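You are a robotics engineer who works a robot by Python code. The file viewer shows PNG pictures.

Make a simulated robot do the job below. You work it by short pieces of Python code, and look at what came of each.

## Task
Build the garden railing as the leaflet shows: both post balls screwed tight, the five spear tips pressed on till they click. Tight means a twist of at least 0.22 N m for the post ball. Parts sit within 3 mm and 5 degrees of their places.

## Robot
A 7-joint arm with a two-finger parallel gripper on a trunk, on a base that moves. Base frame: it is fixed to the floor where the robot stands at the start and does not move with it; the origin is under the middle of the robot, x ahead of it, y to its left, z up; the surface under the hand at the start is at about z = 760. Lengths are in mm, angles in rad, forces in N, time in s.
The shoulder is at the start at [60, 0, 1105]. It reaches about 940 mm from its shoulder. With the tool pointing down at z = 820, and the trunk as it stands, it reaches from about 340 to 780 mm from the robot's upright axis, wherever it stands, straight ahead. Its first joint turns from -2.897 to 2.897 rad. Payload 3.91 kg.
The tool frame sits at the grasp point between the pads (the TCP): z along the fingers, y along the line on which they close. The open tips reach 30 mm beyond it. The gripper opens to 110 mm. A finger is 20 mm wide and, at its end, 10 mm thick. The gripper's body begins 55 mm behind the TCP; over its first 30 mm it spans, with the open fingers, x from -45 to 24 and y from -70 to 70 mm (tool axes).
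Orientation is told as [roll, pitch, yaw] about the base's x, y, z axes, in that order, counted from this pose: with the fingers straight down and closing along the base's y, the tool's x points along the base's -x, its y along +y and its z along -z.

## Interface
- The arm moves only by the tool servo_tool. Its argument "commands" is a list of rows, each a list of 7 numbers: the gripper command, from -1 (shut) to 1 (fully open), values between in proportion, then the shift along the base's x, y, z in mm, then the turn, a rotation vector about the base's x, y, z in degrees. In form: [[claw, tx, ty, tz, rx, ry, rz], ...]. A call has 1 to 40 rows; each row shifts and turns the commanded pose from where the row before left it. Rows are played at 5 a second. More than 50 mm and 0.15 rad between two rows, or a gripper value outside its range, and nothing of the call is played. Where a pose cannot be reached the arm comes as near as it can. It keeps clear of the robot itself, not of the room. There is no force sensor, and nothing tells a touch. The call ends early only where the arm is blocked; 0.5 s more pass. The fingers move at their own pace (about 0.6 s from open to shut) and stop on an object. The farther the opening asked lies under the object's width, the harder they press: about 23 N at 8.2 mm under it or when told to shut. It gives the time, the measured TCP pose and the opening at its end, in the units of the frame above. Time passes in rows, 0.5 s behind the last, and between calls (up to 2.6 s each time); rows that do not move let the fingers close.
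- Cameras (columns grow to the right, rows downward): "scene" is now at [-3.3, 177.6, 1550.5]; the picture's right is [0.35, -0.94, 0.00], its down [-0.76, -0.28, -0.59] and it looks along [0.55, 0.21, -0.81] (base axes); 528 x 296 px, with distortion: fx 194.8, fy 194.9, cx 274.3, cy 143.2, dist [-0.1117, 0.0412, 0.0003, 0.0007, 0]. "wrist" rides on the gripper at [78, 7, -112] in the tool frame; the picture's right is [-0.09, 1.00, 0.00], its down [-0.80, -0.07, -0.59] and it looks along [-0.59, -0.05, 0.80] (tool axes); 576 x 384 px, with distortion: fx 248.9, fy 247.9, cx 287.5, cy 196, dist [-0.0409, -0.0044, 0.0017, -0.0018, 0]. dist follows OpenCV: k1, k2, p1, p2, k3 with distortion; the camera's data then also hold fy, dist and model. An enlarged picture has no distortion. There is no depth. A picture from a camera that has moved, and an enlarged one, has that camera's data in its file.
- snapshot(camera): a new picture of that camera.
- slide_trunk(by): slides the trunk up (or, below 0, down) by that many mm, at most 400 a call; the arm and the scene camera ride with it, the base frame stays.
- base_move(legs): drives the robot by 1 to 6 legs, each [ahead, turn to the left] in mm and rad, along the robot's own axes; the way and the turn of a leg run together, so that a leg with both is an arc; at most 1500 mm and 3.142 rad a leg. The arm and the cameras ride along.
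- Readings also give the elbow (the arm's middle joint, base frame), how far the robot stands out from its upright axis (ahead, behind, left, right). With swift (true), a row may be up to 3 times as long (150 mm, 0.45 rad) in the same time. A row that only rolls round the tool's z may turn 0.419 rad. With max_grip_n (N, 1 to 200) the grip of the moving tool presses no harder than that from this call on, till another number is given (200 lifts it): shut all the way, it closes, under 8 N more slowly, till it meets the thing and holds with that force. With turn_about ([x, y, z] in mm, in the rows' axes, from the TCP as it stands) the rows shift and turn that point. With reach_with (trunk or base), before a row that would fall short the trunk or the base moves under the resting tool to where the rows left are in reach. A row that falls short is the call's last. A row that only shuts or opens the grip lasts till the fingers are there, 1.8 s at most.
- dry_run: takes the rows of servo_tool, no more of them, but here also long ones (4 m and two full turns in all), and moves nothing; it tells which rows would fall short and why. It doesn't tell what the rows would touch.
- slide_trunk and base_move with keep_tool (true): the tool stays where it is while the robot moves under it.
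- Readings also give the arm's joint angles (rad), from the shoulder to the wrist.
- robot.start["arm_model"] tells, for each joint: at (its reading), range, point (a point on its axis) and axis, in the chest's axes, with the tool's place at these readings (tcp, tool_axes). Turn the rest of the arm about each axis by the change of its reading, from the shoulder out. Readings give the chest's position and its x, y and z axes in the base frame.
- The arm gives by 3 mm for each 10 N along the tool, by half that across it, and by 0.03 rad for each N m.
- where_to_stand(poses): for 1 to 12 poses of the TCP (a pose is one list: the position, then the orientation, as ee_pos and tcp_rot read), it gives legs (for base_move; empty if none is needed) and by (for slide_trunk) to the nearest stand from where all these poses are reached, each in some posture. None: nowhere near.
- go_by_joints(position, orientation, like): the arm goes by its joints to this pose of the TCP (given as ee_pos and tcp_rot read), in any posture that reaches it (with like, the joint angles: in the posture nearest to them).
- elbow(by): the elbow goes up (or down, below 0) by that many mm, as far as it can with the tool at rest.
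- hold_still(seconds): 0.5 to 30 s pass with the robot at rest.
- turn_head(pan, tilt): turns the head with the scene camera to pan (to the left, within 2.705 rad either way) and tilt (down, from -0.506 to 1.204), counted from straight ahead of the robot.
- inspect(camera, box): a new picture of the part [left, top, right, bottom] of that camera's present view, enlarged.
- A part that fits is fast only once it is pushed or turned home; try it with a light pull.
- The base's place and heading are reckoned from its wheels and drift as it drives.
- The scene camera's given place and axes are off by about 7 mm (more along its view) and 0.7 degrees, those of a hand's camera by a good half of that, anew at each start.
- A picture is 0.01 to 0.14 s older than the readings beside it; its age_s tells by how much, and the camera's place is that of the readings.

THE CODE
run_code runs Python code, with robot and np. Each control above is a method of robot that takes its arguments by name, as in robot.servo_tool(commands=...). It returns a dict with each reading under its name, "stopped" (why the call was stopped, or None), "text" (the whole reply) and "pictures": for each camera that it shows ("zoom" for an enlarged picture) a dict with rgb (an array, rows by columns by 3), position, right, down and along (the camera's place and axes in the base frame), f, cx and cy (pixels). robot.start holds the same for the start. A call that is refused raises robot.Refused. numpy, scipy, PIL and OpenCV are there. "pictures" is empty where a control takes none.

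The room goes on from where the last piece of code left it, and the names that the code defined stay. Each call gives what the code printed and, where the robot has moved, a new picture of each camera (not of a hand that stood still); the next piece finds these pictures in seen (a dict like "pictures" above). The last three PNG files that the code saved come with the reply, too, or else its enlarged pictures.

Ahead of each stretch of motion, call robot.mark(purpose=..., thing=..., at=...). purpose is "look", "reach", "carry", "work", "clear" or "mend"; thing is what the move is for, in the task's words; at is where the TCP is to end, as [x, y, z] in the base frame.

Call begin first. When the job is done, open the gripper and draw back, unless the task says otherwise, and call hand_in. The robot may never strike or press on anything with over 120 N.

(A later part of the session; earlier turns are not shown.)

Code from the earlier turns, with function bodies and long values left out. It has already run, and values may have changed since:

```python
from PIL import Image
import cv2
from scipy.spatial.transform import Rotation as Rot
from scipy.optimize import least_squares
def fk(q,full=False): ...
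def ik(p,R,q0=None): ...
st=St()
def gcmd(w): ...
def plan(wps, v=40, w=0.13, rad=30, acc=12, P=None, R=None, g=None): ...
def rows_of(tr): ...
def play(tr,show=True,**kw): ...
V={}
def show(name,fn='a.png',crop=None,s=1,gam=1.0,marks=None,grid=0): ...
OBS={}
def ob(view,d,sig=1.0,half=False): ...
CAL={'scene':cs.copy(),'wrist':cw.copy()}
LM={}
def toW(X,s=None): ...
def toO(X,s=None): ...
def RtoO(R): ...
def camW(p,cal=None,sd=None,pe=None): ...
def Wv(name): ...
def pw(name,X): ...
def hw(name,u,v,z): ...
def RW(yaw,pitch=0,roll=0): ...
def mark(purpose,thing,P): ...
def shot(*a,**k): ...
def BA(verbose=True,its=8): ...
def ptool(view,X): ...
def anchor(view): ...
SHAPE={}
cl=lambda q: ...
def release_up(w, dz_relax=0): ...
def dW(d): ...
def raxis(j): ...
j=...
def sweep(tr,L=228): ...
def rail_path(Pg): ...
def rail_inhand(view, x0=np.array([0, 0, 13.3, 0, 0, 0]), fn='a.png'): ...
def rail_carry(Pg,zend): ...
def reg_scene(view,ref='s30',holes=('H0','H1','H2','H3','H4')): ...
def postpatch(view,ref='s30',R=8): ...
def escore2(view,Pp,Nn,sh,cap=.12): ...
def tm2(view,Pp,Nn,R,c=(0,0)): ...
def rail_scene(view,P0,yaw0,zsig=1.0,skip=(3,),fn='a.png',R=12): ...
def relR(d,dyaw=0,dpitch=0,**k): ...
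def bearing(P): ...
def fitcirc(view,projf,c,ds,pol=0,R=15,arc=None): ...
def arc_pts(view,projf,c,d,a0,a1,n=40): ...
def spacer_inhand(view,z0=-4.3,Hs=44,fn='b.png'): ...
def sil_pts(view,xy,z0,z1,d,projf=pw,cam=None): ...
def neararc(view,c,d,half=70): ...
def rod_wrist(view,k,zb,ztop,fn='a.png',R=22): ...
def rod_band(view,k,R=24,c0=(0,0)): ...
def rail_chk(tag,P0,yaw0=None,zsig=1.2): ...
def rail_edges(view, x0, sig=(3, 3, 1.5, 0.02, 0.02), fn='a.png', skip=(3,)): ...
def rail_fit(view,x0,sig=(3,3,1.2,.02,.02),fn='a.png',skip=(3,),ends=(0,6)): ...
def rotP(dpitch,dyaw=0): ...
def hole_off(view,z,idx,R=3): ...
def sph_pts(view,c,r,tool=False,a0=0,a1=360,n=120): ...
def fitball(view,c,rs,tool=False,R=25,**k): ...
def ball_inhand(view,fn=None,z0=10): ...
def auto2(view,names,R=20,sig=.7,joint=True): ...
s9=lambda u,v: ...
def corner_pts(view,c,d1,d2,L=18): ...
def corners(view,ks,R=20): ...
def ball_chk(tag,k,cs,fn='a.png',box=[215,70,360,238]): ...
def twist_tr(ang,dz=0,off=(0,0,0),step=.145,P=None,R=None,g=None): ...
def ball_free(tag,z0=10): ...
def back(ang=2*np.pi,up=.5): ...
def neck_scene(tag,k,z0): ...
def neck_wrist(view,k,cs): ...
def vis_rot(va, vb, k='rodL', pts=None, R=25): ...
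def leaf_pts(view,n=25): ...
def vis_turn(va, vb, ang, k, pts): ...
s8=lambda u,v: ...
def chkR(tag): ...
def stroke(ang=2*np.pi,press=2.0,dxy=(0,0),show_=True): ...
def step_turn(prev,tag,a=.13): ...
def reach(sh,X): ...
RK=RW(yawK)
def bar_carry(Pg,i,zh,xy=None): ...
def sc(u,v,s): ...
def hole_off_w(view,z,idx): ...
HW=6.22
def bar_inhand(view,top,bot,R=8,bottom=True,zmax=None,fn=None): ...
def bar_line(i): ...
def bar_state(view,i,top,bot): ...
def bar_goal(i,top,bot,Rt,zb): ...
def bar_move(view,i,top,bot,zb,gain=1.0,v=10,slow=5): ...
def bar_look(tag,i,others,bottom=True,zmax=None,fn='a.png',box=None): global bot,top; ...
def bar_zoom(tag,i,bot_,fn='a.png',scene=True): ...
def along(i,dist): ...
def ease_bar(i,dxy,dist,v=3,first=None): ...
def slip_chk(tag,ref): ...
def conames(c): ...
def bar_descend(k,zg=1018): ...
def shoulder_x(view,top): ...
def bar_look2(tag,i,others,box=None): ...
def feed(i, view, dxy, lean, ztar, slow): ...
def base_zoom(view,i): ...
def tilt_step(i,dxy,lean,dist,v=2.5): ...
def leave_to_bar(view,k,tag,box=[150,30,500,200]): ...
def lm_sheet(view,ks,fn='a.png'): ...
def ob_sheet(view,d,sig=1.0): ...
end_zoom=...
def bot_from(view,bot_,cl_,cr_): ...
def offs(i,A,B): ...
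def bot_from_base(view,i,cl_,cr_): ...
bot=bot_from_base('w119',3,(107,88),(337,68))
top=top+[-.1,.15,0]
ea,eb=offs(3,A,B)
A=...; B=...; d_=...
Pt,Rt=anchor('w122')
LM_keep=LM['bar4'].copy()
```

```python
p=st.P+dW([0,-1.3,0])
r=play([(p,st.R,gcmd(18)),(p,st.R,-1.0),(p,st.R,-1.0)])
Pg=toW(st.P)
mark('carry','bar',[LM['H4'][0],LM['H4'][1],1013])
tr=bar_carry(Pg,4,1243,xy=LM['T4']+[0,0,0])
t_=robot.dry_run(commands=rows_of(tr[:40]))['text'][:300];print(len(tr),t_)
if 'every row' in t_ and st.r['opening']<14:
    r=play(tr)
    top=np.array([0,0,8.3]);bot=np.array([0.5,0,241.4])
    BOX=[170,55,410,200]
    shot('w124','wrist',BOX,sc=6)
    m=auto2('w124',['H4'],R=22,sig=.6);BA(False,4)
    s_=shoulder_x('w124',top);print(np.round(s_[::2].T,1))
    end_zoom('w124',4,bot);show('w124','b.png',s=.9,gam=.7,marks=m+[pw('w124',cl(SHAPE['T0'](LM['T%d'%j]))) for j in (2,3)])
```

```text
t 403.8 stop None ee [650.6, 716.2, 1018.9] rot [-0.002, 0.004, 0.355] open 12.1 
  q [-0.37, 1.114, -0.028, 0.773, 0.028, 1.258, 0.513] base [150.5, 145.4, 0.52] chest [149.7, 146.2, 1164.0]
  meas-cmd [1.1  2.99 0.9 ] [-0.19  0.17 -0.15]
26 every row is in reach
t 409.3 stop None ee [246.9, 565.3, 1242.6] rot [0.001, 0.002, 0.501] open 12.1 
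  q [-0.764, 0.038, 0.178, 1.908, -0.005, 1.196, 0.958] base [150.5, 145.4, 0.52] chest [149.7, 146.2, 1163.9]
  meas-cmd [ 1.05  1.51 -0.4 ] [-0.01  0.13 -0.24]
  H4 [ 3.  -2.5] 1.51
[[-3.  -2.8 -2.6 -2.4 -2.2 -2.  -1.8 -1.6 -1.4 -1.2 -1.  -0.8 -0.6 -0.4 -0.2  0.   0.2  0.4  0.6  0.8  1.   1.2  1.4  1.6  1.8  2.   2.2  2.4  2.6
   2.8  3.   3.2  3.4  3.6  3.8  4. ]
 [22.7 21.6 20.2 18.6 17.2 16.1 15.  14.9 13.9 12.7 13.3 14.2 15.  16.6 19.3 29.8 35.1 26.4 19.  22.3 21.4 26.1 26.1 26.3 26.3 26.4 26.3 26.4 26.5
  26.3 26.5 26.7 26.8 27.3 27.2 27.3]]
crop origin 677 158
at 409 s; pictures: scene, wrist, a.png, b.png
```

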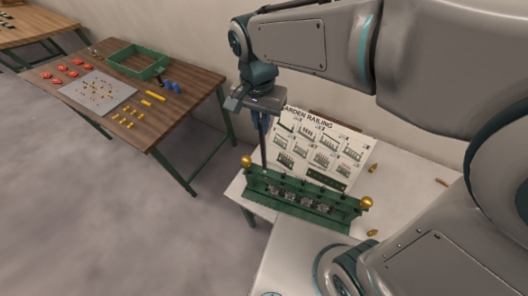

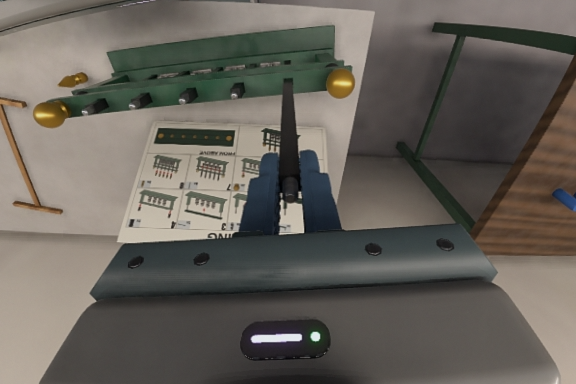

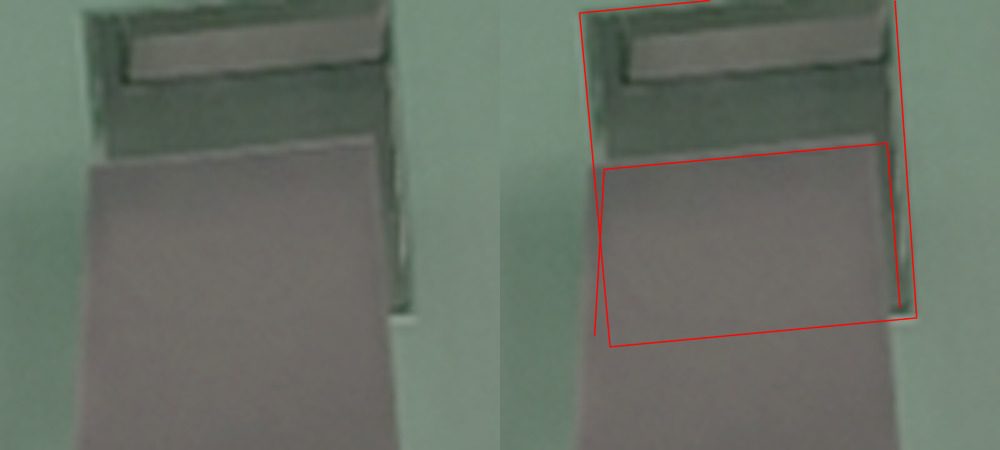

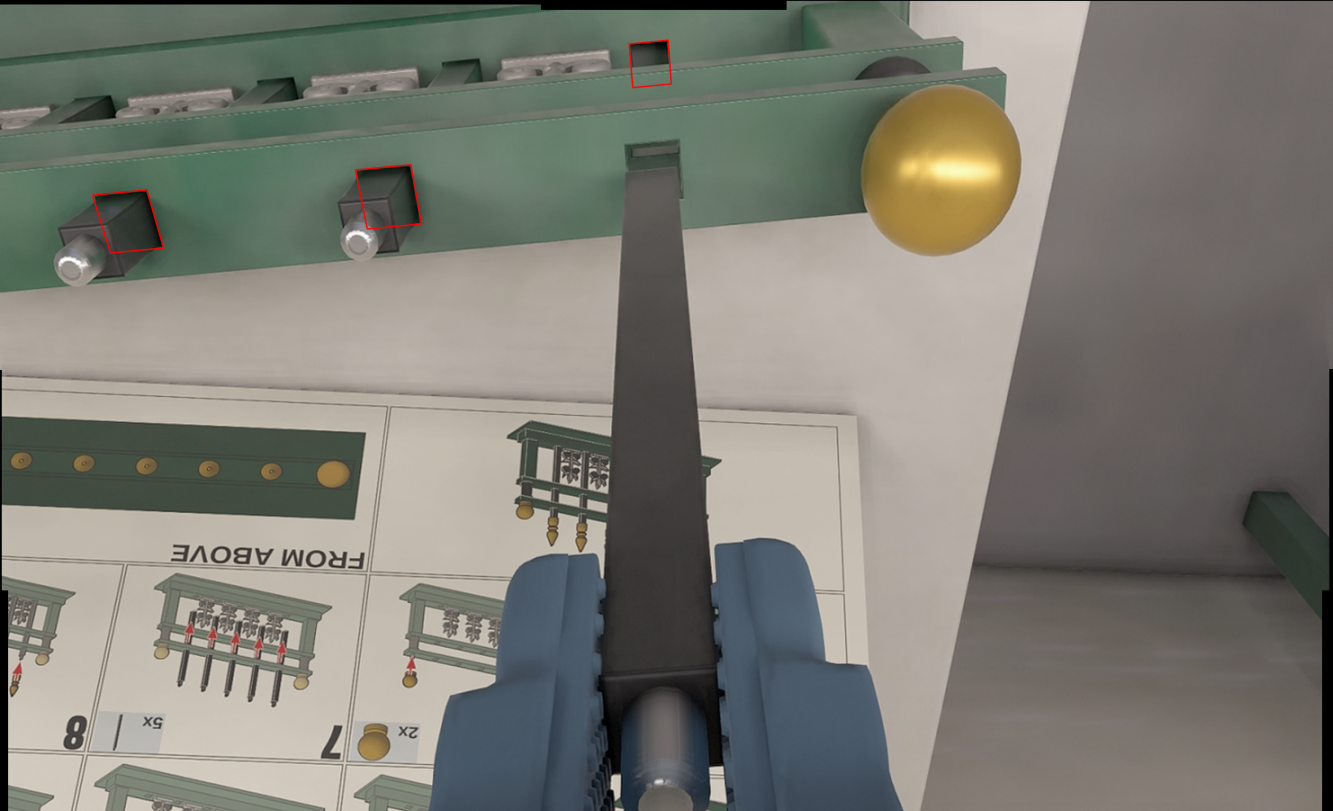

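```python
bot=bot_from('w124',bot,(90,163),(376,135));top=np.array([0.6,-0.05,8.3])
bar_state('w124',4,top,bot)
r=play(bar_move('w124',4,top,bot,982,gain=.7))
BOX=[215,55,365,200]
bar_look2('125',4,['H4'],box=BOX);slip_chk('125','w124')
bar_zoom('125',4,bot,scene=False)
```

```text
bot [ 0.82 -0.51] [ 0.29 -0.2  -0.29  0.19]
bottom z 1001.3 offsets: end [ 0.79 -0.54] top hole [ 0.54 -0.44] mid [ 0.12 -0.27] base [-0.93  0.16] hand [ 2.7  -1.32] yaw -0.18 z-cmd -0.3
t 410.6 stop None ee [245.3, 563.5, 1223.5] rot [0.001, 0.002, 0.501] open 12.1 
  q [-0.766, 0.052, 0.182, 1.951, -0.007, 1.138, 0.967] base [150.5, 145.4, 0.52] chest [149.7, 146.2, 1163.9]
  meas-cmd [ 1.48 -0.44 -0.24] [ 0.    0.48 -0.37]
  H4 [ 2.7 -1.3] 1.59
bottom z 981.5 offsets: end [-1.8  -0.25] top hole [-1.88 -0.23] mid [-2.28 -0.08] base [-3.28  0.27] hand [ 0.02 -0.9 ] yaw -0.15 z-cmd -0.9
slip px [-0.13  0.09] 0.99
at 411 s; pictures: scene, wrist, a.png
```

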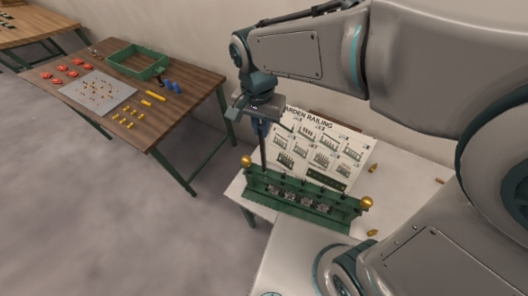

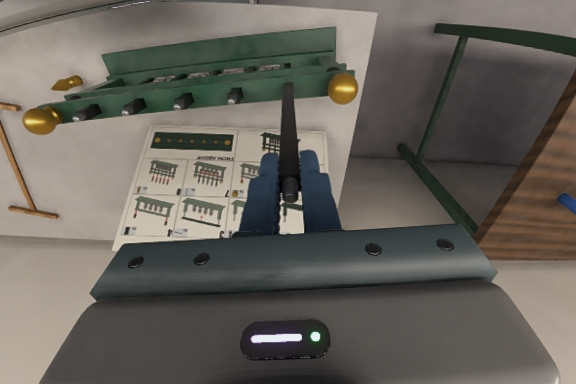

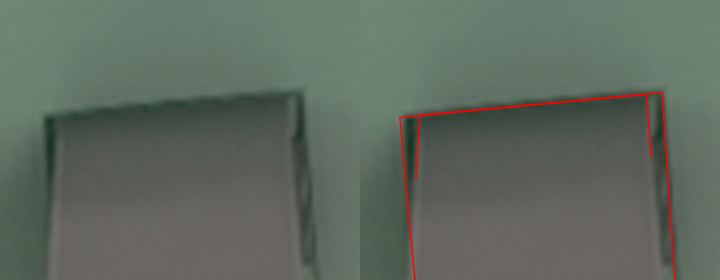

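```python
r=ease_bar(4,(1.35,0.2),11.5,v=2.2)
bar_look2('126',4,['H4'],box=BOX);slip_chk('126','w124')
bar_zoom('126',4,bot,scene=False)
```

```text
t 412.5 stop None ee [245.9, 564.9, 1212.5] rot [0.001, 0.002, 0.501] open 12.1 
  q [-0.766, 0.063, 0.183, 1.972, -0.01, 1.107, 0.967] base [150.5, 145.4, 0.52] chest [149.7, 146.1, 1163.9]
  meas-cmd [0.82 0.29 0.26] [ 0.    0.48 -0.37]
  H4 [-0.2  0.1] 1.61
bottom z 971.1 offsets: end [-1.15  0.13] top hole [-1.15  0.13] mid [-1.52  0.25] base [-2.43  0.53] hand [ 0.51 -0.38] yaw -0.22 z-cmd 0.3
slip px [0.11 0.1 ] 0.99
at 413 s; pictures: scene, wrist, a.png
```

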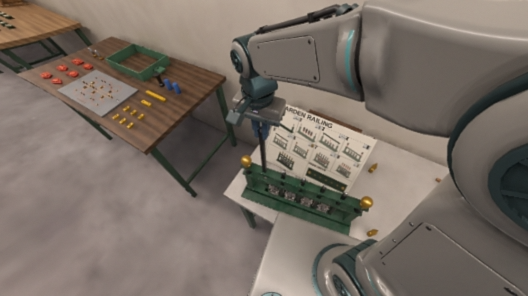

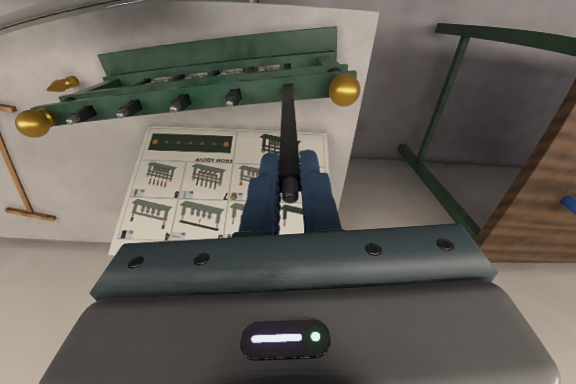

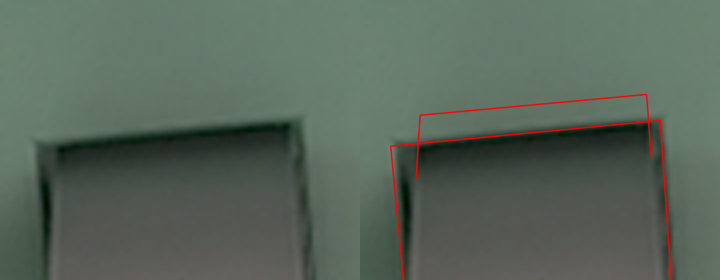

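```python
r=play(feed(4,'w126',(-0.1,0.1),(0.5,-0.1),913,13))
Pt,Rt,A,B=bar_look2('127',4,['H4'],box=BOX);d_=slip_chk('127','w124')
if abs(d_[1])<2 and B[2]<916:
    ea,eb=offs(4,A,B)
    r=play(feed(4,'w127',-.6*ea,-.6*(eb-ea)+[.8,0],798,4))
    shot('w128','wrist',[150,50,410,200],sc=6);slip_chk('128','w124');bar_state('w128',4,top,bot);base_zoom('w128',4)
    show('w128','b.png',s=.9,gam=.7,marks=[pw('w128',cl(SHAPE['T0'](LM[k]))) for k in ('T3','T4','H3','H4')])
else: show('w127','a.png',s=.8,gam=.7)
```

```text
t 415.0 stop None ee [245.9, 564.5, 1154.6] rot [0.001, 0.002, 0.501] open 12.1 
  q [-0.766, 0.131, 0.187, 2.073, -0.026, 0.939, 0.983] base [150.5, 145.4, 0.52] chest [149.7, 146.1, 1163.9]
  meas-cmd [ 0.59 -0.1   0.48] [-0.02  0.6  -0.37]
  H4 [ 1.5 -0.5] 1.99
bottom z 912.8 offsets: end [-1.17  0.11] top hole [-0.71 -0.12] mid [-1.11  0.08] base [-2.13  0.59] hand [ 0.69 -0.81] yaw -0.18 z-cmd 0.1
slip px [0.42 0.11] 0.99
t 417.5 stop None ee [245.7, 565.1, 1040.9] rot [-0.004, -0.011, 0.501] open 12.1 
  q [-0.801, 0.335, 0.168, 2.199, -0.113, 0.611, 1.068] base [150.5, 145.4, 0.518] chest [149.7, 146.3, 1163.9]
  meas-cmd [0.24 0.32 1.55] [ 0.05  0.28 -0.37]
slip px [0.56 1.33] 0.96
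bottom z 798.3 offsets: end [-0.08 -0.24] top hole [-0.81 -0.2 ] mid [-0.59 -0.21] base [-0.06 -0.24] hand [-1.06 -0.19] yaw -0.24 z-cmd 0.4
at 418 s; pictures: scene, wrist, a.png, b.png
```

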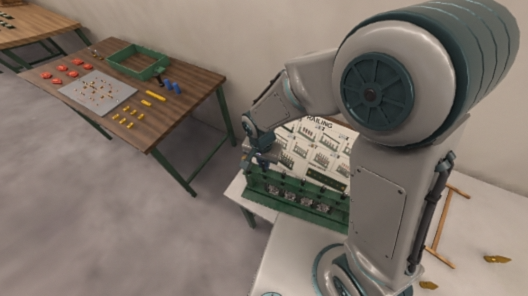

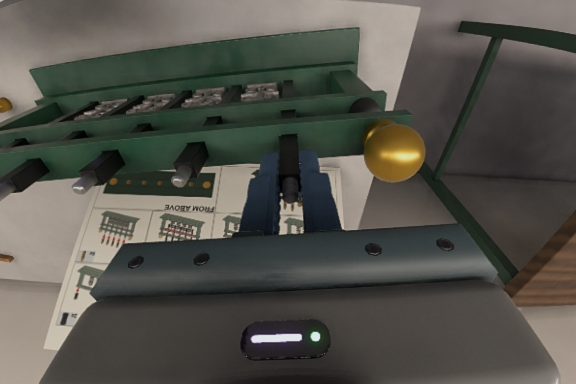

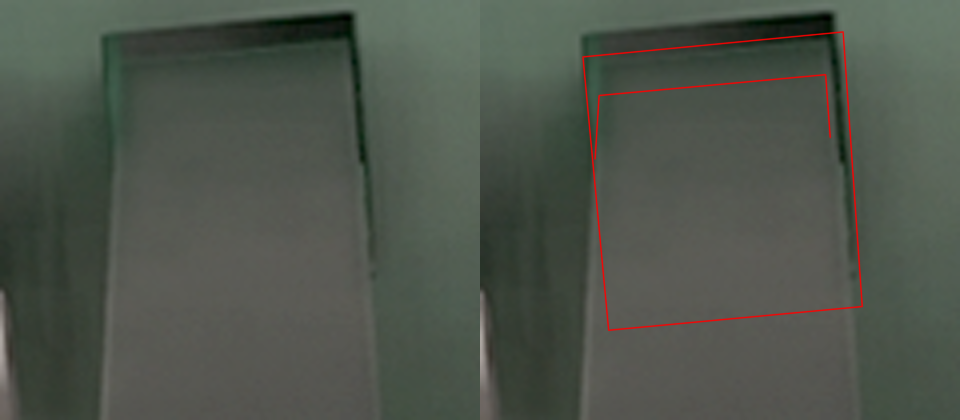

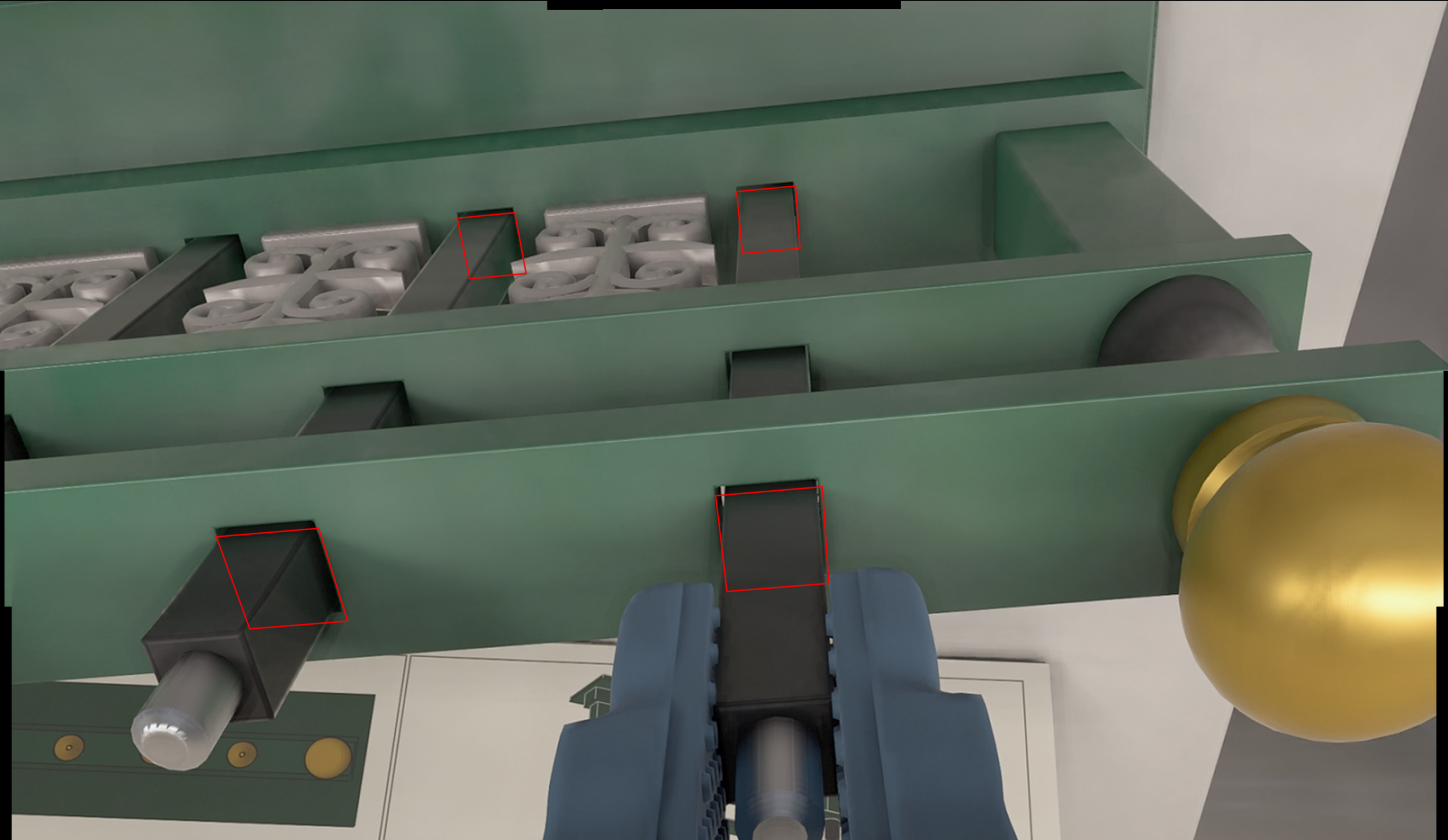

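```python
ob('w128',{'H4':pw('w128',LM['H4'])+[-1.4,-5.1],'T4':pw('w128',LM['T4'])+[-3.9,-8.3],'T3':pw('w128',LM['T3'])+[-4.4,-9.4]},1.0)
bot=bot_from_base('w128',4,(122,62),(349,38));BA(False,4)
top=top+[-.1,.05,0];Pt,Rt,A,B=bar_state('w128',4,top,bot)
ea,eb=offs(4,A,B)
r=play(tilt_step(4,-.4*ea,-.85*eb+.4*ea,12))
shot('w129','wrist',[150,50,410,200],sc=6);Pt,Rt,A,B=bar_state('w129',4,top,bot);base_zoom('w129',4);d_=slip_chk('129','w124')
if abs(d_[1])<3 and B[2]<789.5:
    r=play(plan([(st.P+along(4,toW(st.P)[2]-bot[2]-772.0),)],v=4,acc=4))
    shot('w130','wrist',[150,50,410,230],sc=6);bar_state('w130',4,top,bot);d_=slip_chk('130','w124');show('w130','a.png',s=.9,gam=.7,marks=[pw('w130',cl(SHAPE['T0'](LM[k]))) for k in ('T3','T4','H3','H4')])
```

```text
bot [ 2.55 -0.17] [-0.03 -0.38  0.03  0.38]
bottom z 798.7 offsets: end [-0.85  0.3 ] top hole [-0.23  0.39] mid [-0.41  0.36] base [-0.88  0.29] hand [-0.    0.42] yaw -0.2 z-cmd 0.7
t 419.2 stop None ee [246.7, 566.0, 1027.7] rot [-0.004, -0.01, 0.501] open 12.1 
  q [-0.805, 0.365, 0.162, 2.206, -0.122, 0.578, 1.073] base [150.5, 145.4, 0.52] chest [149.7, 146.3, 1163.9]
  meas-cmd [1.1  1.38 0.35] [-0.02  0.5  -0.37]
bottom z 786.0 offsets: end [-0.91  0.8 ] top hole [-0.05  1.06] mid [-0.29  0.98] base [-0.88  0.8 ] hand [0.18 1.12] yaw -0.16 z-cmd 0.1
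slip px [0.84 1.35] 0.96
t 420.3 stop None ee [245.9, 566.3, 1015.0] rot [-0.006, -0.004, 0.502] open 12.1 
  q [-0.81, 0.394, 0.155, 2.208, -0.131, 0.548, 1.08] base [150.5, 145.4, 0.52] chest [149.7, 145.9, 1164.0]
  meas-cmd [0.21 1.7  1.6 ] [-0.29  0.75 -0.31]
bottom z 773.3 offsets: end [-0.83 -1.19] top hole [ 0.41 -0.57] mid [ 0.09 -0.73] base [-0.71 -1.13] hand [ 0.63 -0.45] yaw -0.13 z-cmd 1.3
slip px [0.88 1.54] 0.96
at 420 s; pictures: scene, wrist, a.png
```

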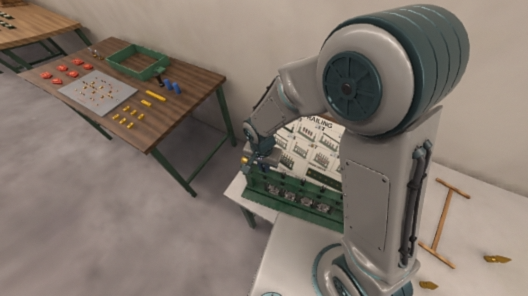

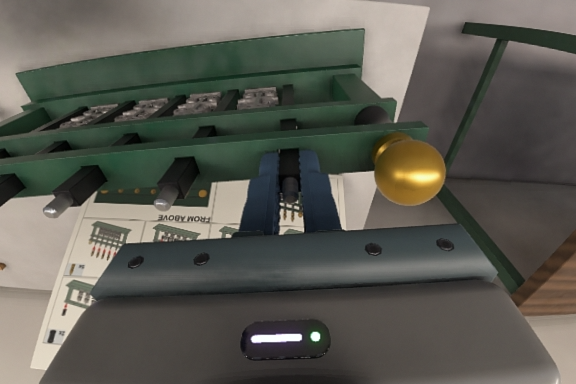

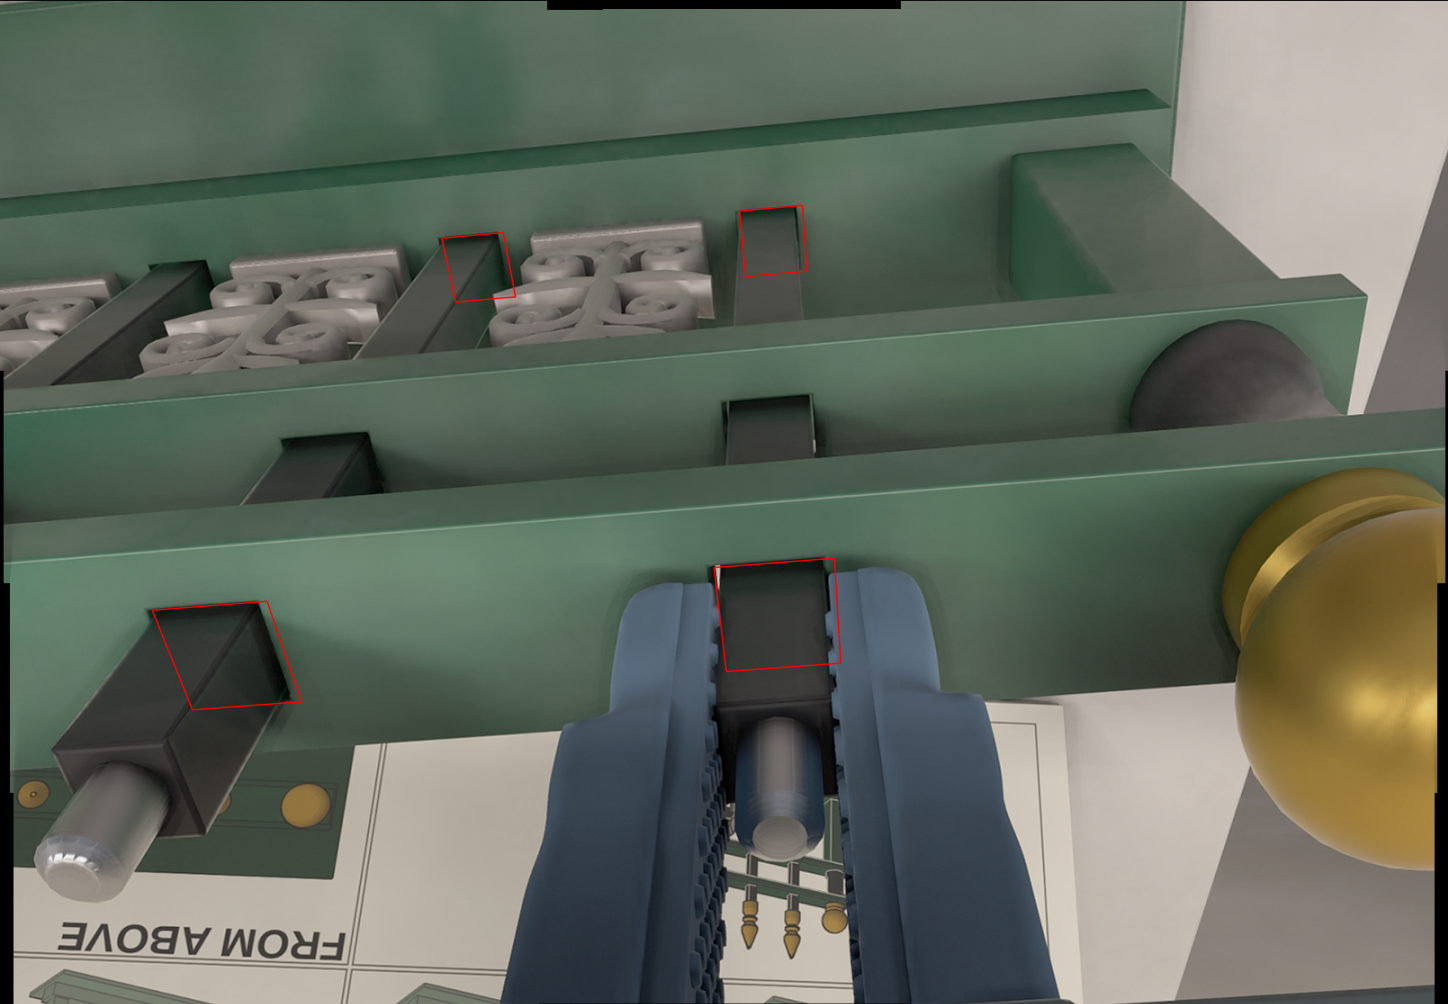

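```python
ob('w130',{'H4':pw('w130',LM['H4'])+[-4.5,0.3],'T4':pw('w130',LM['T4'])+[-6,0.5],'T3':pw('w130',LM['T3'])+[-6,0.5]},1.0);BA(False,4)
Pa,Ra=anchor('w130');print(Pa)
mark('clear','bar',Pa+[0,0,45]);play(release_up(34),show=False)
shot('w131','wrist',[20,50,410,240],sc=4)
show('w131','b.png',s=1,gam=.7,marks=[pw('w131',cl(SHAPE['T0'](LM[k]))) for k in ('T2','T3','T4','H3','H4')])
print({k:LM[k].round(1) for k in LM if k.startswith('tip')},{k:list(OBS[k]) for k in LM if k.startswith('tip')})
shot('s131','scene',[405,245,505,296],sc=6)
show('s131','a.png',s=2,gam=.7)
```

```text
[ 432.6   437.97 1014.72]
{'tipA': array([478.7, -24.1, 836.2]), 'tipB': array([772.2,  44.9, 836.3]), 'tipC': array([917.5,  87.1, 836.2]), 'tipD': array([ 397.8, -245.4,  836.2]), 'tipE': array([ 610. , -457.2,  836.2])} {'tipA': ['z_mid0', 'z_w0', 's1', 'w1', 's6', 's25', 's30', 'w30', 'w73'], 'tipB': ['z_mid0', 'z_w0', 's1', 'w1', 's3', 's25', 's30'], 'tipC': ['z_mid0', 'z_w0', 'w2', 's3'], 'tipD': ['z_rail0', 'z_w1', 'w30'], 'tipE': ['w30', 'z_w1']}
at 421 s; pictures: scene, wrist, b.png, a.png
```

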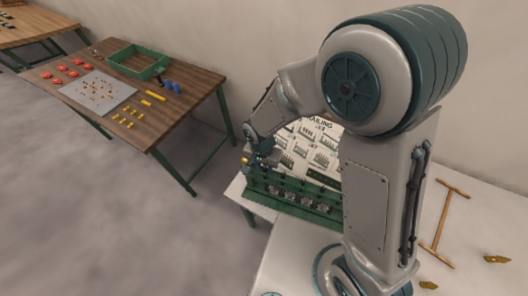

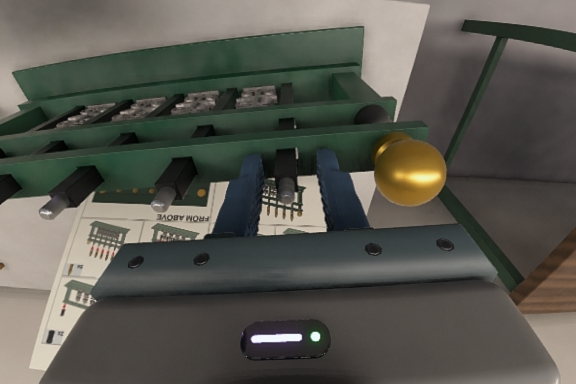

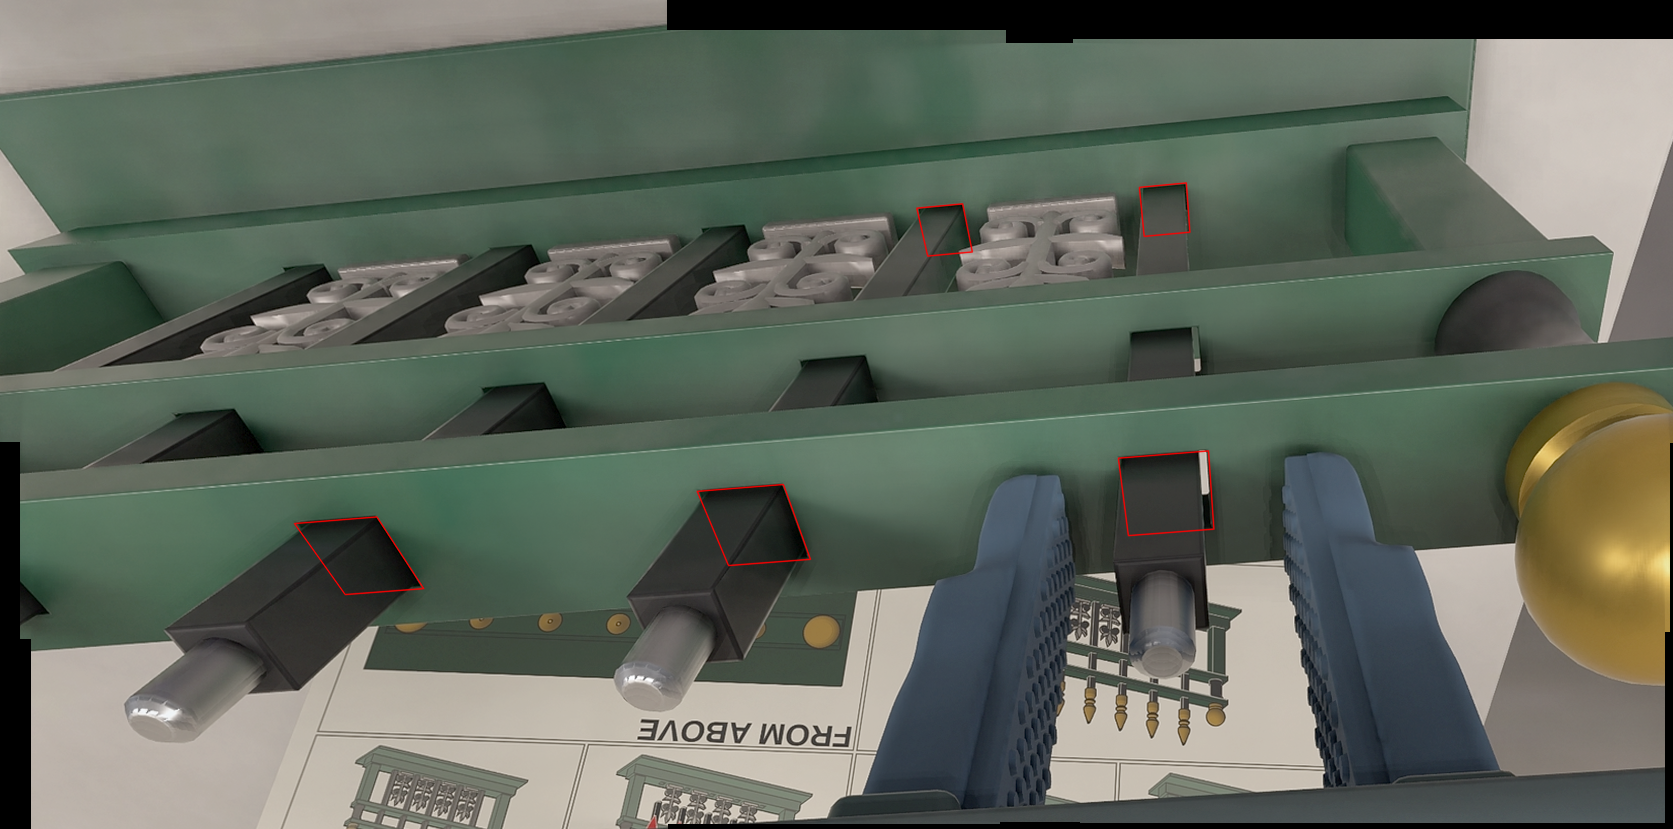

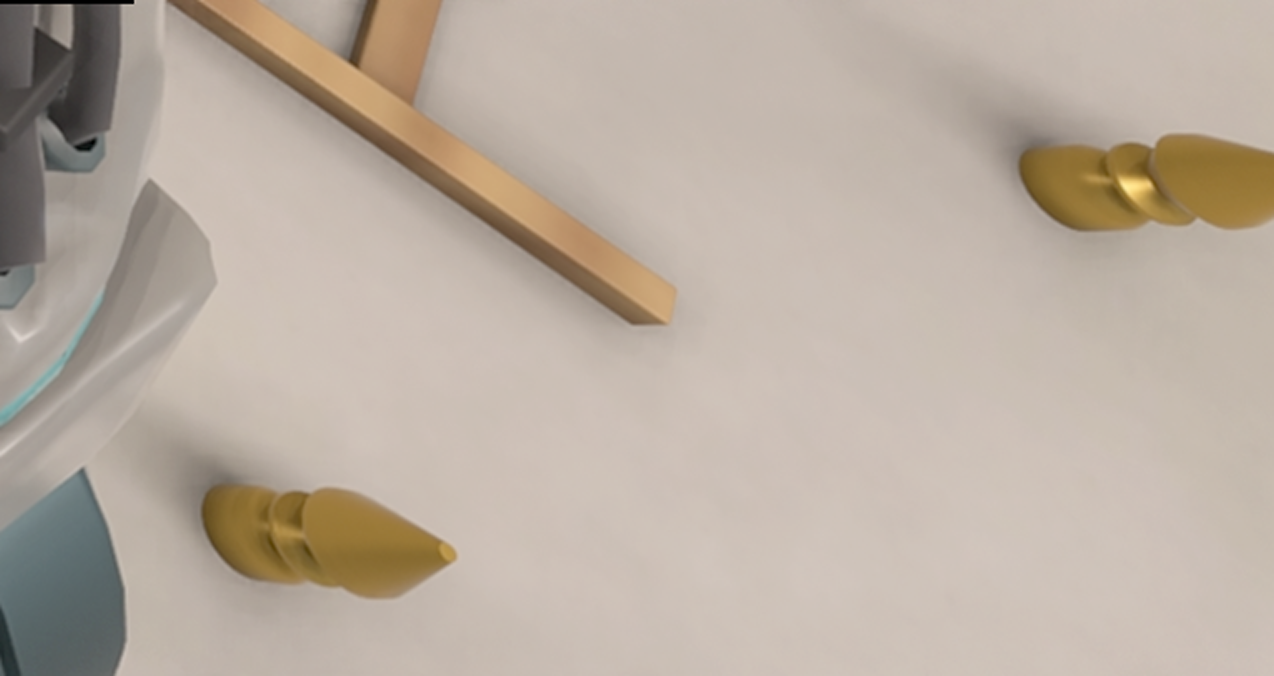

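```python
res_=[]
for a_,p_ in V.items():
    try: Rc,oc=camW(p_,CAL[p_['cam']] if False else None) if False else Wv(a_)[:2] if False else camW(p_)
    except Exception as e: continue
    for k in ['tipA','tipB','tipC','tipD','tipE']:
        X=LM[k];uv=pw(a_,np.array([X,X-[0,0,76]]));H_,W_=p_['rgb'].shape[:2]
        if ((X-oc)@Rc)[2]>0 and (uv>10).all() and (uv[:,0]<W_-10).all() and (uv[:,1]<H_-10).all():
            dd=X-[0,0,38]-oc;res_.append((round(float(np.linalg.norm(uv[0]-uv[1]))),a_,k,round(float(np.degrees(np.arccos(-dd[2]/np.linalg.norm(dd))))),round(float(np.linalg.norm(dd)))))
res_.sort(reverse=True);print(res_[:20])
ims=[]
for L_,a_,k,an,di in res_[:8]:
    uv=pw(a_,np.array([LM[k],LM[k]-[0,0,76]]));c_=uv.mean(0);h_=int(L_*.8)+10
    im=cv2.getRectSubPix(V[a_]['rgb'],(2*h_,2*h_),tuple(map(float,c_)));ims.append(cv2.resize(im,(400,400),interpolation=cv2.INTER_CUBIC))
Image.fromarray(np.vstack([np.hstack(ims[:4]),np.hstack(ims[4:8])])).save('a.png')
```

```text
[(112, 'w30', 'tipD', 32, 508), (110, 'w30', 'tipE', 49, 661), (105, 'w86', 'tipC', 44, 769), (100, 'w104', 'tipC', 33, 487), (100, 's131', 'tipD', 34, 972), (99, 'w86', 'tipB', 36, 683), (97, 'w1', 'tipA', 30, 526), (95, 'w78e', 'tipA', 23, 358), (85, 'w2', 'tipC', 28, 524), (84, 'z_w2', 'tipC', 56, 711), (84, 'w1', 'tipB', 40, 592), (81, 'w73', 'tipA', 20, 413), (80, 'z_w2', 'tipB', 48, 593), (78, 'w82_0', 'tipA', 29, 375), (77, 'w83', 'tipA', 29, 373), (77, 'w81', 'tipA', 30, 376), (76, 'w30', 'tipB', 37, 540), (75, 'w80e', 'tipA', 15, 339), (75, 'w79e', 'tipA', 15, 339), (74, 's6', 'tipA', 37, 1001)]
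at 421 s; pictures: a.png
```

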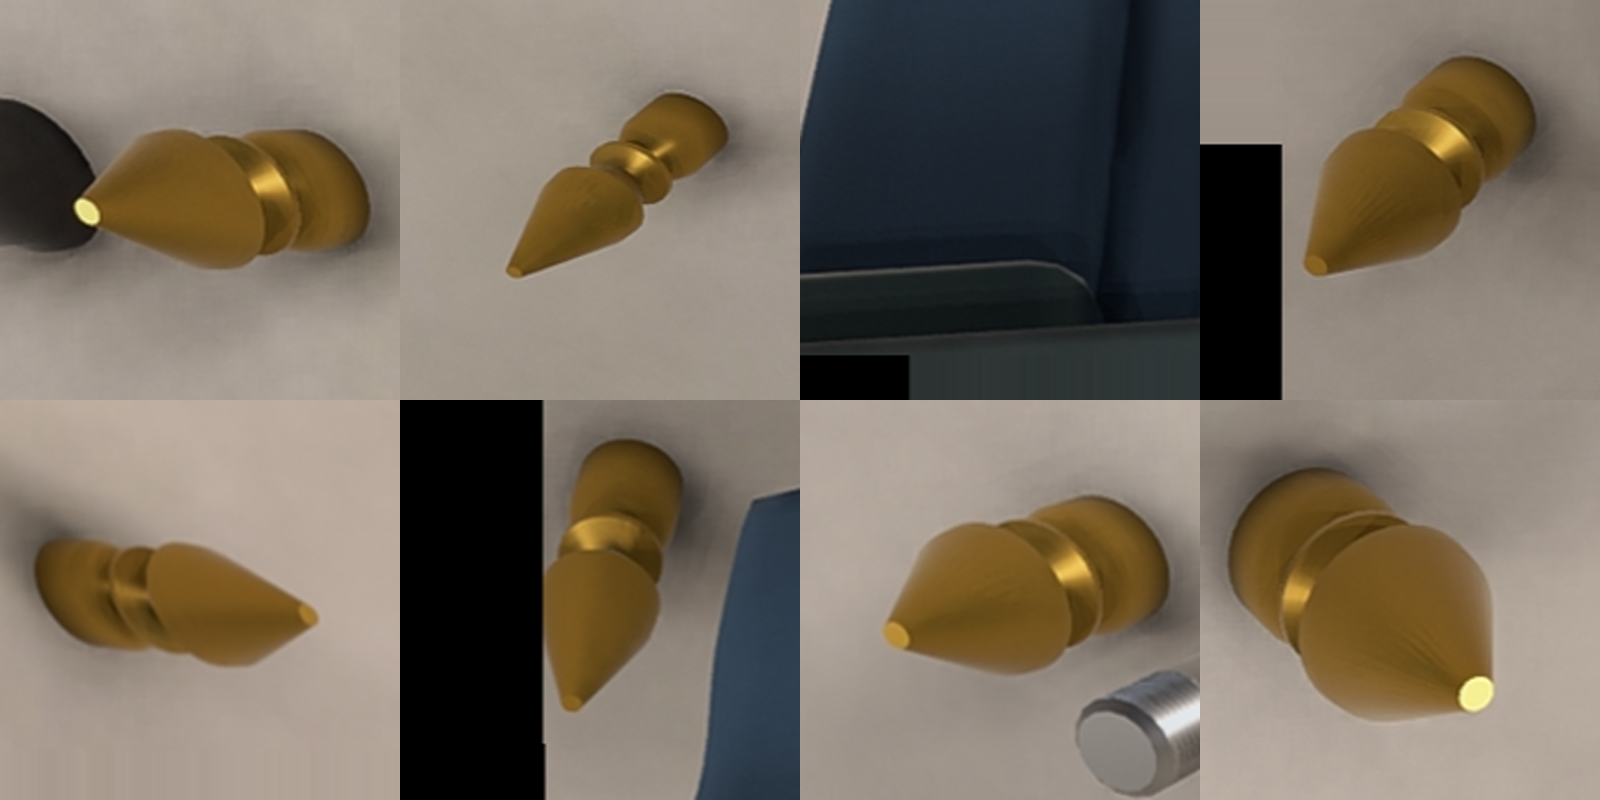

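```python
def goldmask(rgb):
    f_=rgb.astype(float);return (f_[...,0]-f_[...,2])/(f_[...,0]+f_[...,2]+20)
from scipy.ndimage import map_coordinates as mc
picks={0:(87,211),1:(115,272),3:(116,266),4:(308,215),6:(97,235),7:(276,293)}
import matplotlib;matplotlib.use('Agg');import matplotlib.pyplot as plt
fig,ax=plt.subplots(figsize=(12,4));th=np.linspace(0,2*np.pi,48,endpoint=False);HULL={}
for j,(x_,y_) in picks.items():
    L_,a_,k,an,di=res_[j];uv=pw(a_,np.array([LM[k],LM[k]-[0,0,76]]));c_=uv.mean(0);h_=int(L_*.8)+10
    ap=c_+(np.array([x_,y_])-199.5)*2*h_/400;X=hw(a_,ap[0],ap[1],836.2);G=goldmask(V[a_]['rgb']);out=[]
    for z in np.arange(0,77,1.):
        rr=0
        for r_ in np.arange(.5,14,.1):
            q=pw(a_,np.c_[X[0]+r_*np.cos(th),X[1]+r_*np.sin(th),np.full(48,836.2-76+z)]);
            if (mc(G,[q[:,1],q[:,0]],order=1)<.25).sum()>2: break
            rr=r_
        out.append(rr)
    HULL[j]=out;ax.plot(out,label=a_+k+str(an))
ax.legend();ax.grid();ax.set_xticks(range(0,80,4));ax.set_yticks(range(0,14));fig.tight_layout();fig.savefig('a.png',dpi=110)
j=1;L_,a_,k,an,di=res_[j];uv=pw(a_,np.array([LM[k],LM[k]-[0,0,76]]));c_=uv.mean(0)
im1=cv2.resize(cv2.getRectSubPix(V[a_]['rgb'],(140,140),tuple(map(float,c_))),(700,700),interpolation=cv2.INTER_CUBIC)
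uv=pw('z_w2',np.array([LM['tipC'],LM['tipC']-[0,0,76]]));c_=uv.mean(0)
im2=cv2.resize(cv2.getRectSubPix(V['z_w2']['rgb'],(110,110),tuple(map(float,c_))),(700,700),interpolation=cv2.INTER_CUBIC)
Image.fromarray(np.hstack([im1,im2])).save('b.png')
```

```text
Traceback (most recent call last):
  File "code170", line 5, in <module>
    import matplotlib;matplotlib.use('Agg');import matplotlib.pyplot as plt
    ^^^^^^^^^^^^^^^^^
ModuleNotFoundError: No module named 'matplotlib'
at 421 s; pictures: none, as the robot has not moved
```

```python
th=np.linspace(0,2*np.pi,48,endpoint=False);HULL={}
for j,(x_,y_) in picks.items():
    L_,a_,k,an,di=res_[j];uv=pw(a_,np.array([LM[k],LM[k]-[0,0,76]]));c_=uv.mean(0);h_=int(L_*.8)+10
    ap=c_+(np.array([x_,y_])-199.5)*2*h_/400;X=hw(a_,ap[0],ap[1],836.2);G=goldmask(V[a_]['rgb']);out=[]
    for z in np.arange(0,77,2.):
        rr=0
        for r_ in np.arange(.5,14,.1):
            q=pw(a_,np.c_[X[0]+r_*np.cos(th),X[1]+r_*np.sin(th),np.full(48,836.2-76+z)]);
            if (mc(G,[q[:,1],q[:,0]],order=1)<.25).sum()>4: break
            rr=r_
        out.append(rr)
    HULL[j]=out;print(a_,k,an,' '.join('%.1f'%x for x in out))
j=1;L_,a_,k,an,di=res_[j];uv=pw(a_,np.array([LM[k],LM[k]-[0,0,76]]));c_=uv.mean(0)
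im1=cv2.resize(cv2.getRectSubPix(V[a_]['rgb'],(140,140),tuple(map(float,c_))),(700,700),interpolation=cv2.INTER_CUBIC)
uv=pw('z_w2',np.array([LM['tipC'],LM['tipC']-[0,0,76]]));c_=uv.mean(0)
im2=cv2.resize(cv2.getRectSubPix(V['z_w2']['rgb'],(110,110),tuple(map(float,c_))),(700,700),interpolation=cv2.INTER_CUBIC)
Image.fromarray(np.hstack([im1,im2])).save('b.png')
```

```text
w30 tipD 32 10.6 10.6 10.8 10.8 10.8 10.7 10.4 10.3 10.2 10.1 10.0 10.1 10.1 10.3 10.4 10.5 10.7 10.7 11.0 11.1 11.4 11.4 11.1 10.7 10.2 9.6 9.0 8.4 7.9 7.3 6.7 6.1 5.5 4.9 4.2 2.7 1.2 0.0 1.0
w30 tipE 49 10.7 10.8 10.8 10.8 10.8 10.8 10.5 10.0 9.4 8.9 9.0 9.1 9.8 10.2 9.8 9.0 8.6 8.7 9.1 9.7 10.9 11.6 11.5 11.2 10.7 10.1 9.5 8.9 8.2 7.6 7.0 6.3 5.8 5.1 4.4 3.7 3.1 2.3 1.7
w104 tipC 33 10.7 10.7 10.8 10.8 10.8 10.6 10.5 10.3 10.3 10.0 10.0 10.1 10.2 10.3 10.3 10.5 10.4 10.7 10.9 11.1 11.4 11.5 11.2 10.9 10.4 9.9 9.2 8.6 8.0 7.4 6.8 6.2 5.5 4.9 4.3 3.6 3.0 2.4 1.8
s131 tipD 34 10.7 10.8 10.8 10.9 10.9 10.7 10.5 10.2 10.0 10.0 9.9 9.9 10.1 10.2 10.3 10.4 10.5 10.5 10.8 11.1 11.3 11.5 11.3 10.8 10.3 9.8 9.2 8.6 8.0 7.4 6.8 6.2 5.6 5.0 4.3 3.7 3.1 2.4 1.8
w1 tipA 30 10.6 10.7 10.7 10.8 10.8 10.7 10.5 10.4 10.3 10.2 10.2 10.2 10.2 10.3 10.3 10.5 10.6 11.0 11.0 11.2 11.4 11.4 11.1 10.7 10.1 9.6 9.0 8.5 7.9 7.3 6.7 6.1 5.6 5.0 4.4 3.8 3.2 2.6 2.0
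w78e tipA 23 10.6 10.7 10.7 10.7 10.7 10.7 10.7 10.6 10.5 10.5 10.5 10.4 10.3 10.4 10.6 10.7 10.9 11.1 11.3 11.4 11.5 11.1 10.6 10.1 9.7 9.1 8.6 8.1 7.5 6.9 6.4 5.6 4.4 3.1 2.0 1.0 0.0 0.0 0.0
at 421 s; pictures: b.png
```

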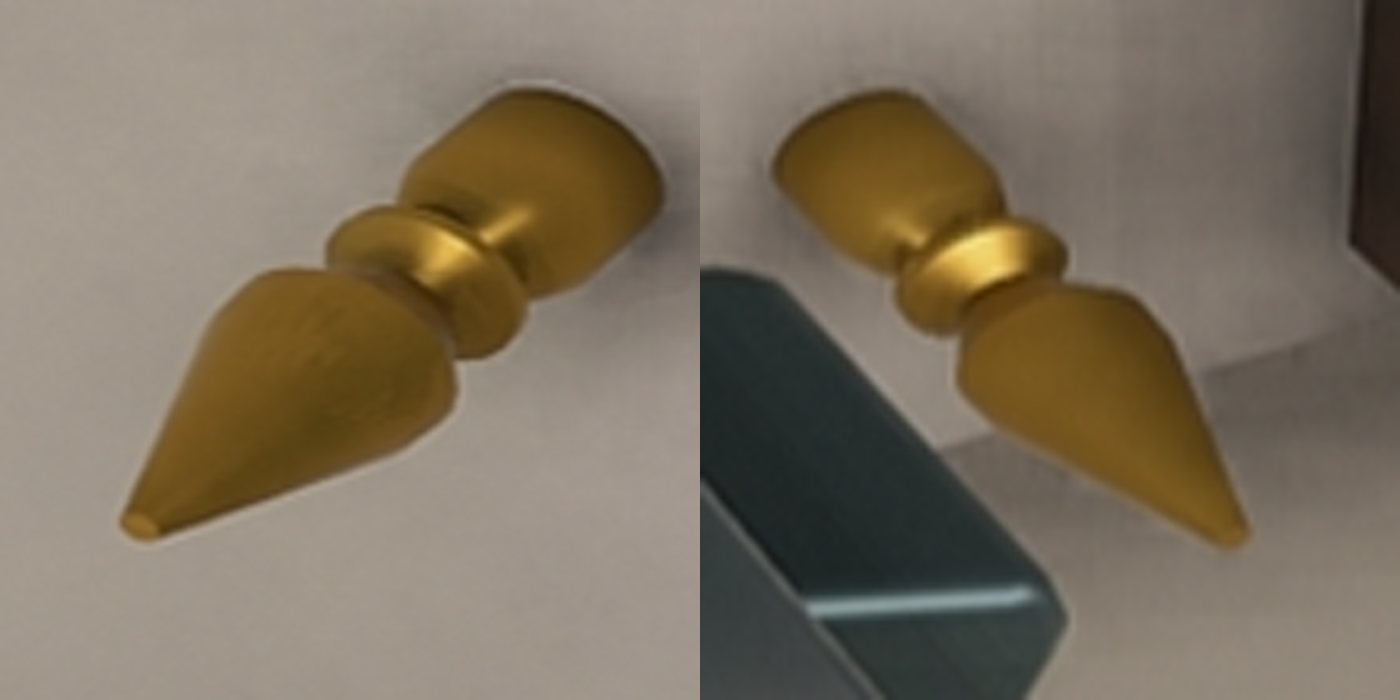

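```python
def armW(PW,RWm,q0=None,dz=0):
    c=np.array(st.r['chest position'])+[0,0,dz];Ax=np.array(st.r['chest axes']).T
    q,e=ik(Ax.T@(toO(PW)-c),Ax.T@RtoO(RWm),q0);p_,R_,js=fk(q,True)
    return q,e,np.array([toW(c+Ax@j) for j in js])
q_now=np.array(st.r['joint angles']);c=np.array(st.r['chest position']);Ax=np.array(st.r['chest axes']).T
print(np.array([toW(c+Ax@j) for j in fk(q_now,True)[2]]).round(0),toW(st.r['elbow']))
uu,vv=np.meshgrid(np.linspace(0,1,30),np.linspace(0,1,30))
LEAF=(LM['lfBR']+uu[...,None]*(LM['lfBL']-LM['lfBR'])+vv[...,None]*(LM['lfTR']-LM['lfBR'])).reshape(-1,3)
def segd(a,b,Q):
    d=b-a;s=np.clip((Q-a)@d/max(d@d,1e-9),0,1);return np.linalg.norm(a+s[:,None]*d-Q,axis=1).min()
for k in ['tipC','tipB']:
  for yaw in (0,-25):
    for z in (795,870):
        X=np.r_[LM[k][:2],z];q,e,J=armW(X,RW(yaw));Rr=RW(yaw)
        print(k,yaw,z,'err',round(e,1),q.round(2),'\n',J[2:].round(0).tolist(),'\n  dist',[round(segd(J[i],J[i+1],LEAF)) for i in range(2,6)],'hand axis',round(segd(J[6],X,LEAF)),'cam',round(segd(X+Rr@[99,7,-105],X+Rr@[99,7,-157],LEAF)))
```

```text
[[ 251.   91. 1004.]
 [ 251.   91. 1164.]
 [ 276.  127. 1269.]
 [ 350.  243. 1501.]
 [ 386.  325. 1424.]
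 [ 431.  440. 1220.]
 [ 432.  440. 1150.]] [ 350.44  242.08 1501.1 ]
tipC 0 795 err 0.0 [ 0.16  1.37 -0.    0.93  0.    0.84 -0.01] 
 [[363.0, 91.0, 1187.0], [631.0, 89.0, 1205.0], [740.0, 88.0, 1158.0], [917.0, 87.0, 1000.0], [917.0, 87.0, 930.0]] 
  dist [208, 140, 114, 194] hand axis 214 cam 117
tipC 0 870 err 0.0 [ 0.16  1.21 -0.    1.03  0.    0.9  -0.01] 
 [[358.0, 91.0, 1204.0], [620.0, 89.0, 1263.0], [731.0, 88.0, 1223.0], [917.0, 87.0, 1075.0], [917.0, 87.0, 1005.0]] 
  dist [265, 203, 163, 193] hand axis 194 cam 95
tipC -25 795 err 0.0 [ 0.16  1.37 -0.    0.93  0.    0.84  0.43] 
 [[363.0, 91.0, 1187.0], [631.0, 89.0, 1205.0], [740.0, 88.0, 1158.0], [918.0, 87.0, 1000.0], [917.0, 87.0, 930.0]] 
  dist [208, 140, 114, 194] hand axis 214 cam 125
tipC -25 870 err 0.0 [ 0.16  1.21 -0.    1.03  0.    0.9   0.43] 
 [[358.0, 91.0, 1204.0], [620.0, 89.0, 1263.0], [731.0, 88.0, 1223.0], [918.0, 87.0, 1075.0], [917.0, 87.0, 1005.0]] 
  dist [265, 203, 163, 193] hand axis 194 cam 104
tipB 0 795 err 0.0 [ 0.24  1.08 -0.    1.66  0.    0.39 -0.09] 
 [[352.0, 82.0, 1217.0], [603.0, 60.0, 1308.0], [681.0, 53.0, 1220.0], [772.0, 45.0, 1000.0], [772.0, 45.0, 930.0]] 
  dist [317, 213, 79, 89] hand axis 113 cam 66
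tipB 0 870 err 0.0 [ 0.24  0.92 -0.    1.73  0.    0.49 -0.09] 
 [[341.0, 83.0, 1233.0], [574.0, 63.0, 1366.0], [660.0, 55.0, 1285.0], [772.0, 45.0, 1075.0], [772.0, 45.0, 1005.0]] 
  dist [378, 278, 101, 86] hand axis 87 cam 70
tipB -25 795 err 0.0 [ 0.24  1.08 -0.    1.66  0.    0.39  0.35] 
 [[352.0, 82.0, 1217.0], [603.0, 60.0, 1308.0], [681.0, 53.0, 1220.0], [772.0, 45.0, 1000.0], [772.0, 45.0, 930.0]] 
  dist [317, 213, 79, 89] hand axis 113 cam 24
tipB -25 870 err 0.0 [ 0.24  0.92 -0.    1.73  0.    0.49  0.35] 
 [[341.0, 83.0, 1233.0], [574.0, 63.0, 1366.0], [660.0, 55.0, 1285.0], [772.0, 45.0, 1075.0], [772.0, 45.0, 1005.0]] 
  dist [378, 278, 101, 86] hand axis 87 cam 27
at 421 s; pictures: none, as the robot has not moved
```

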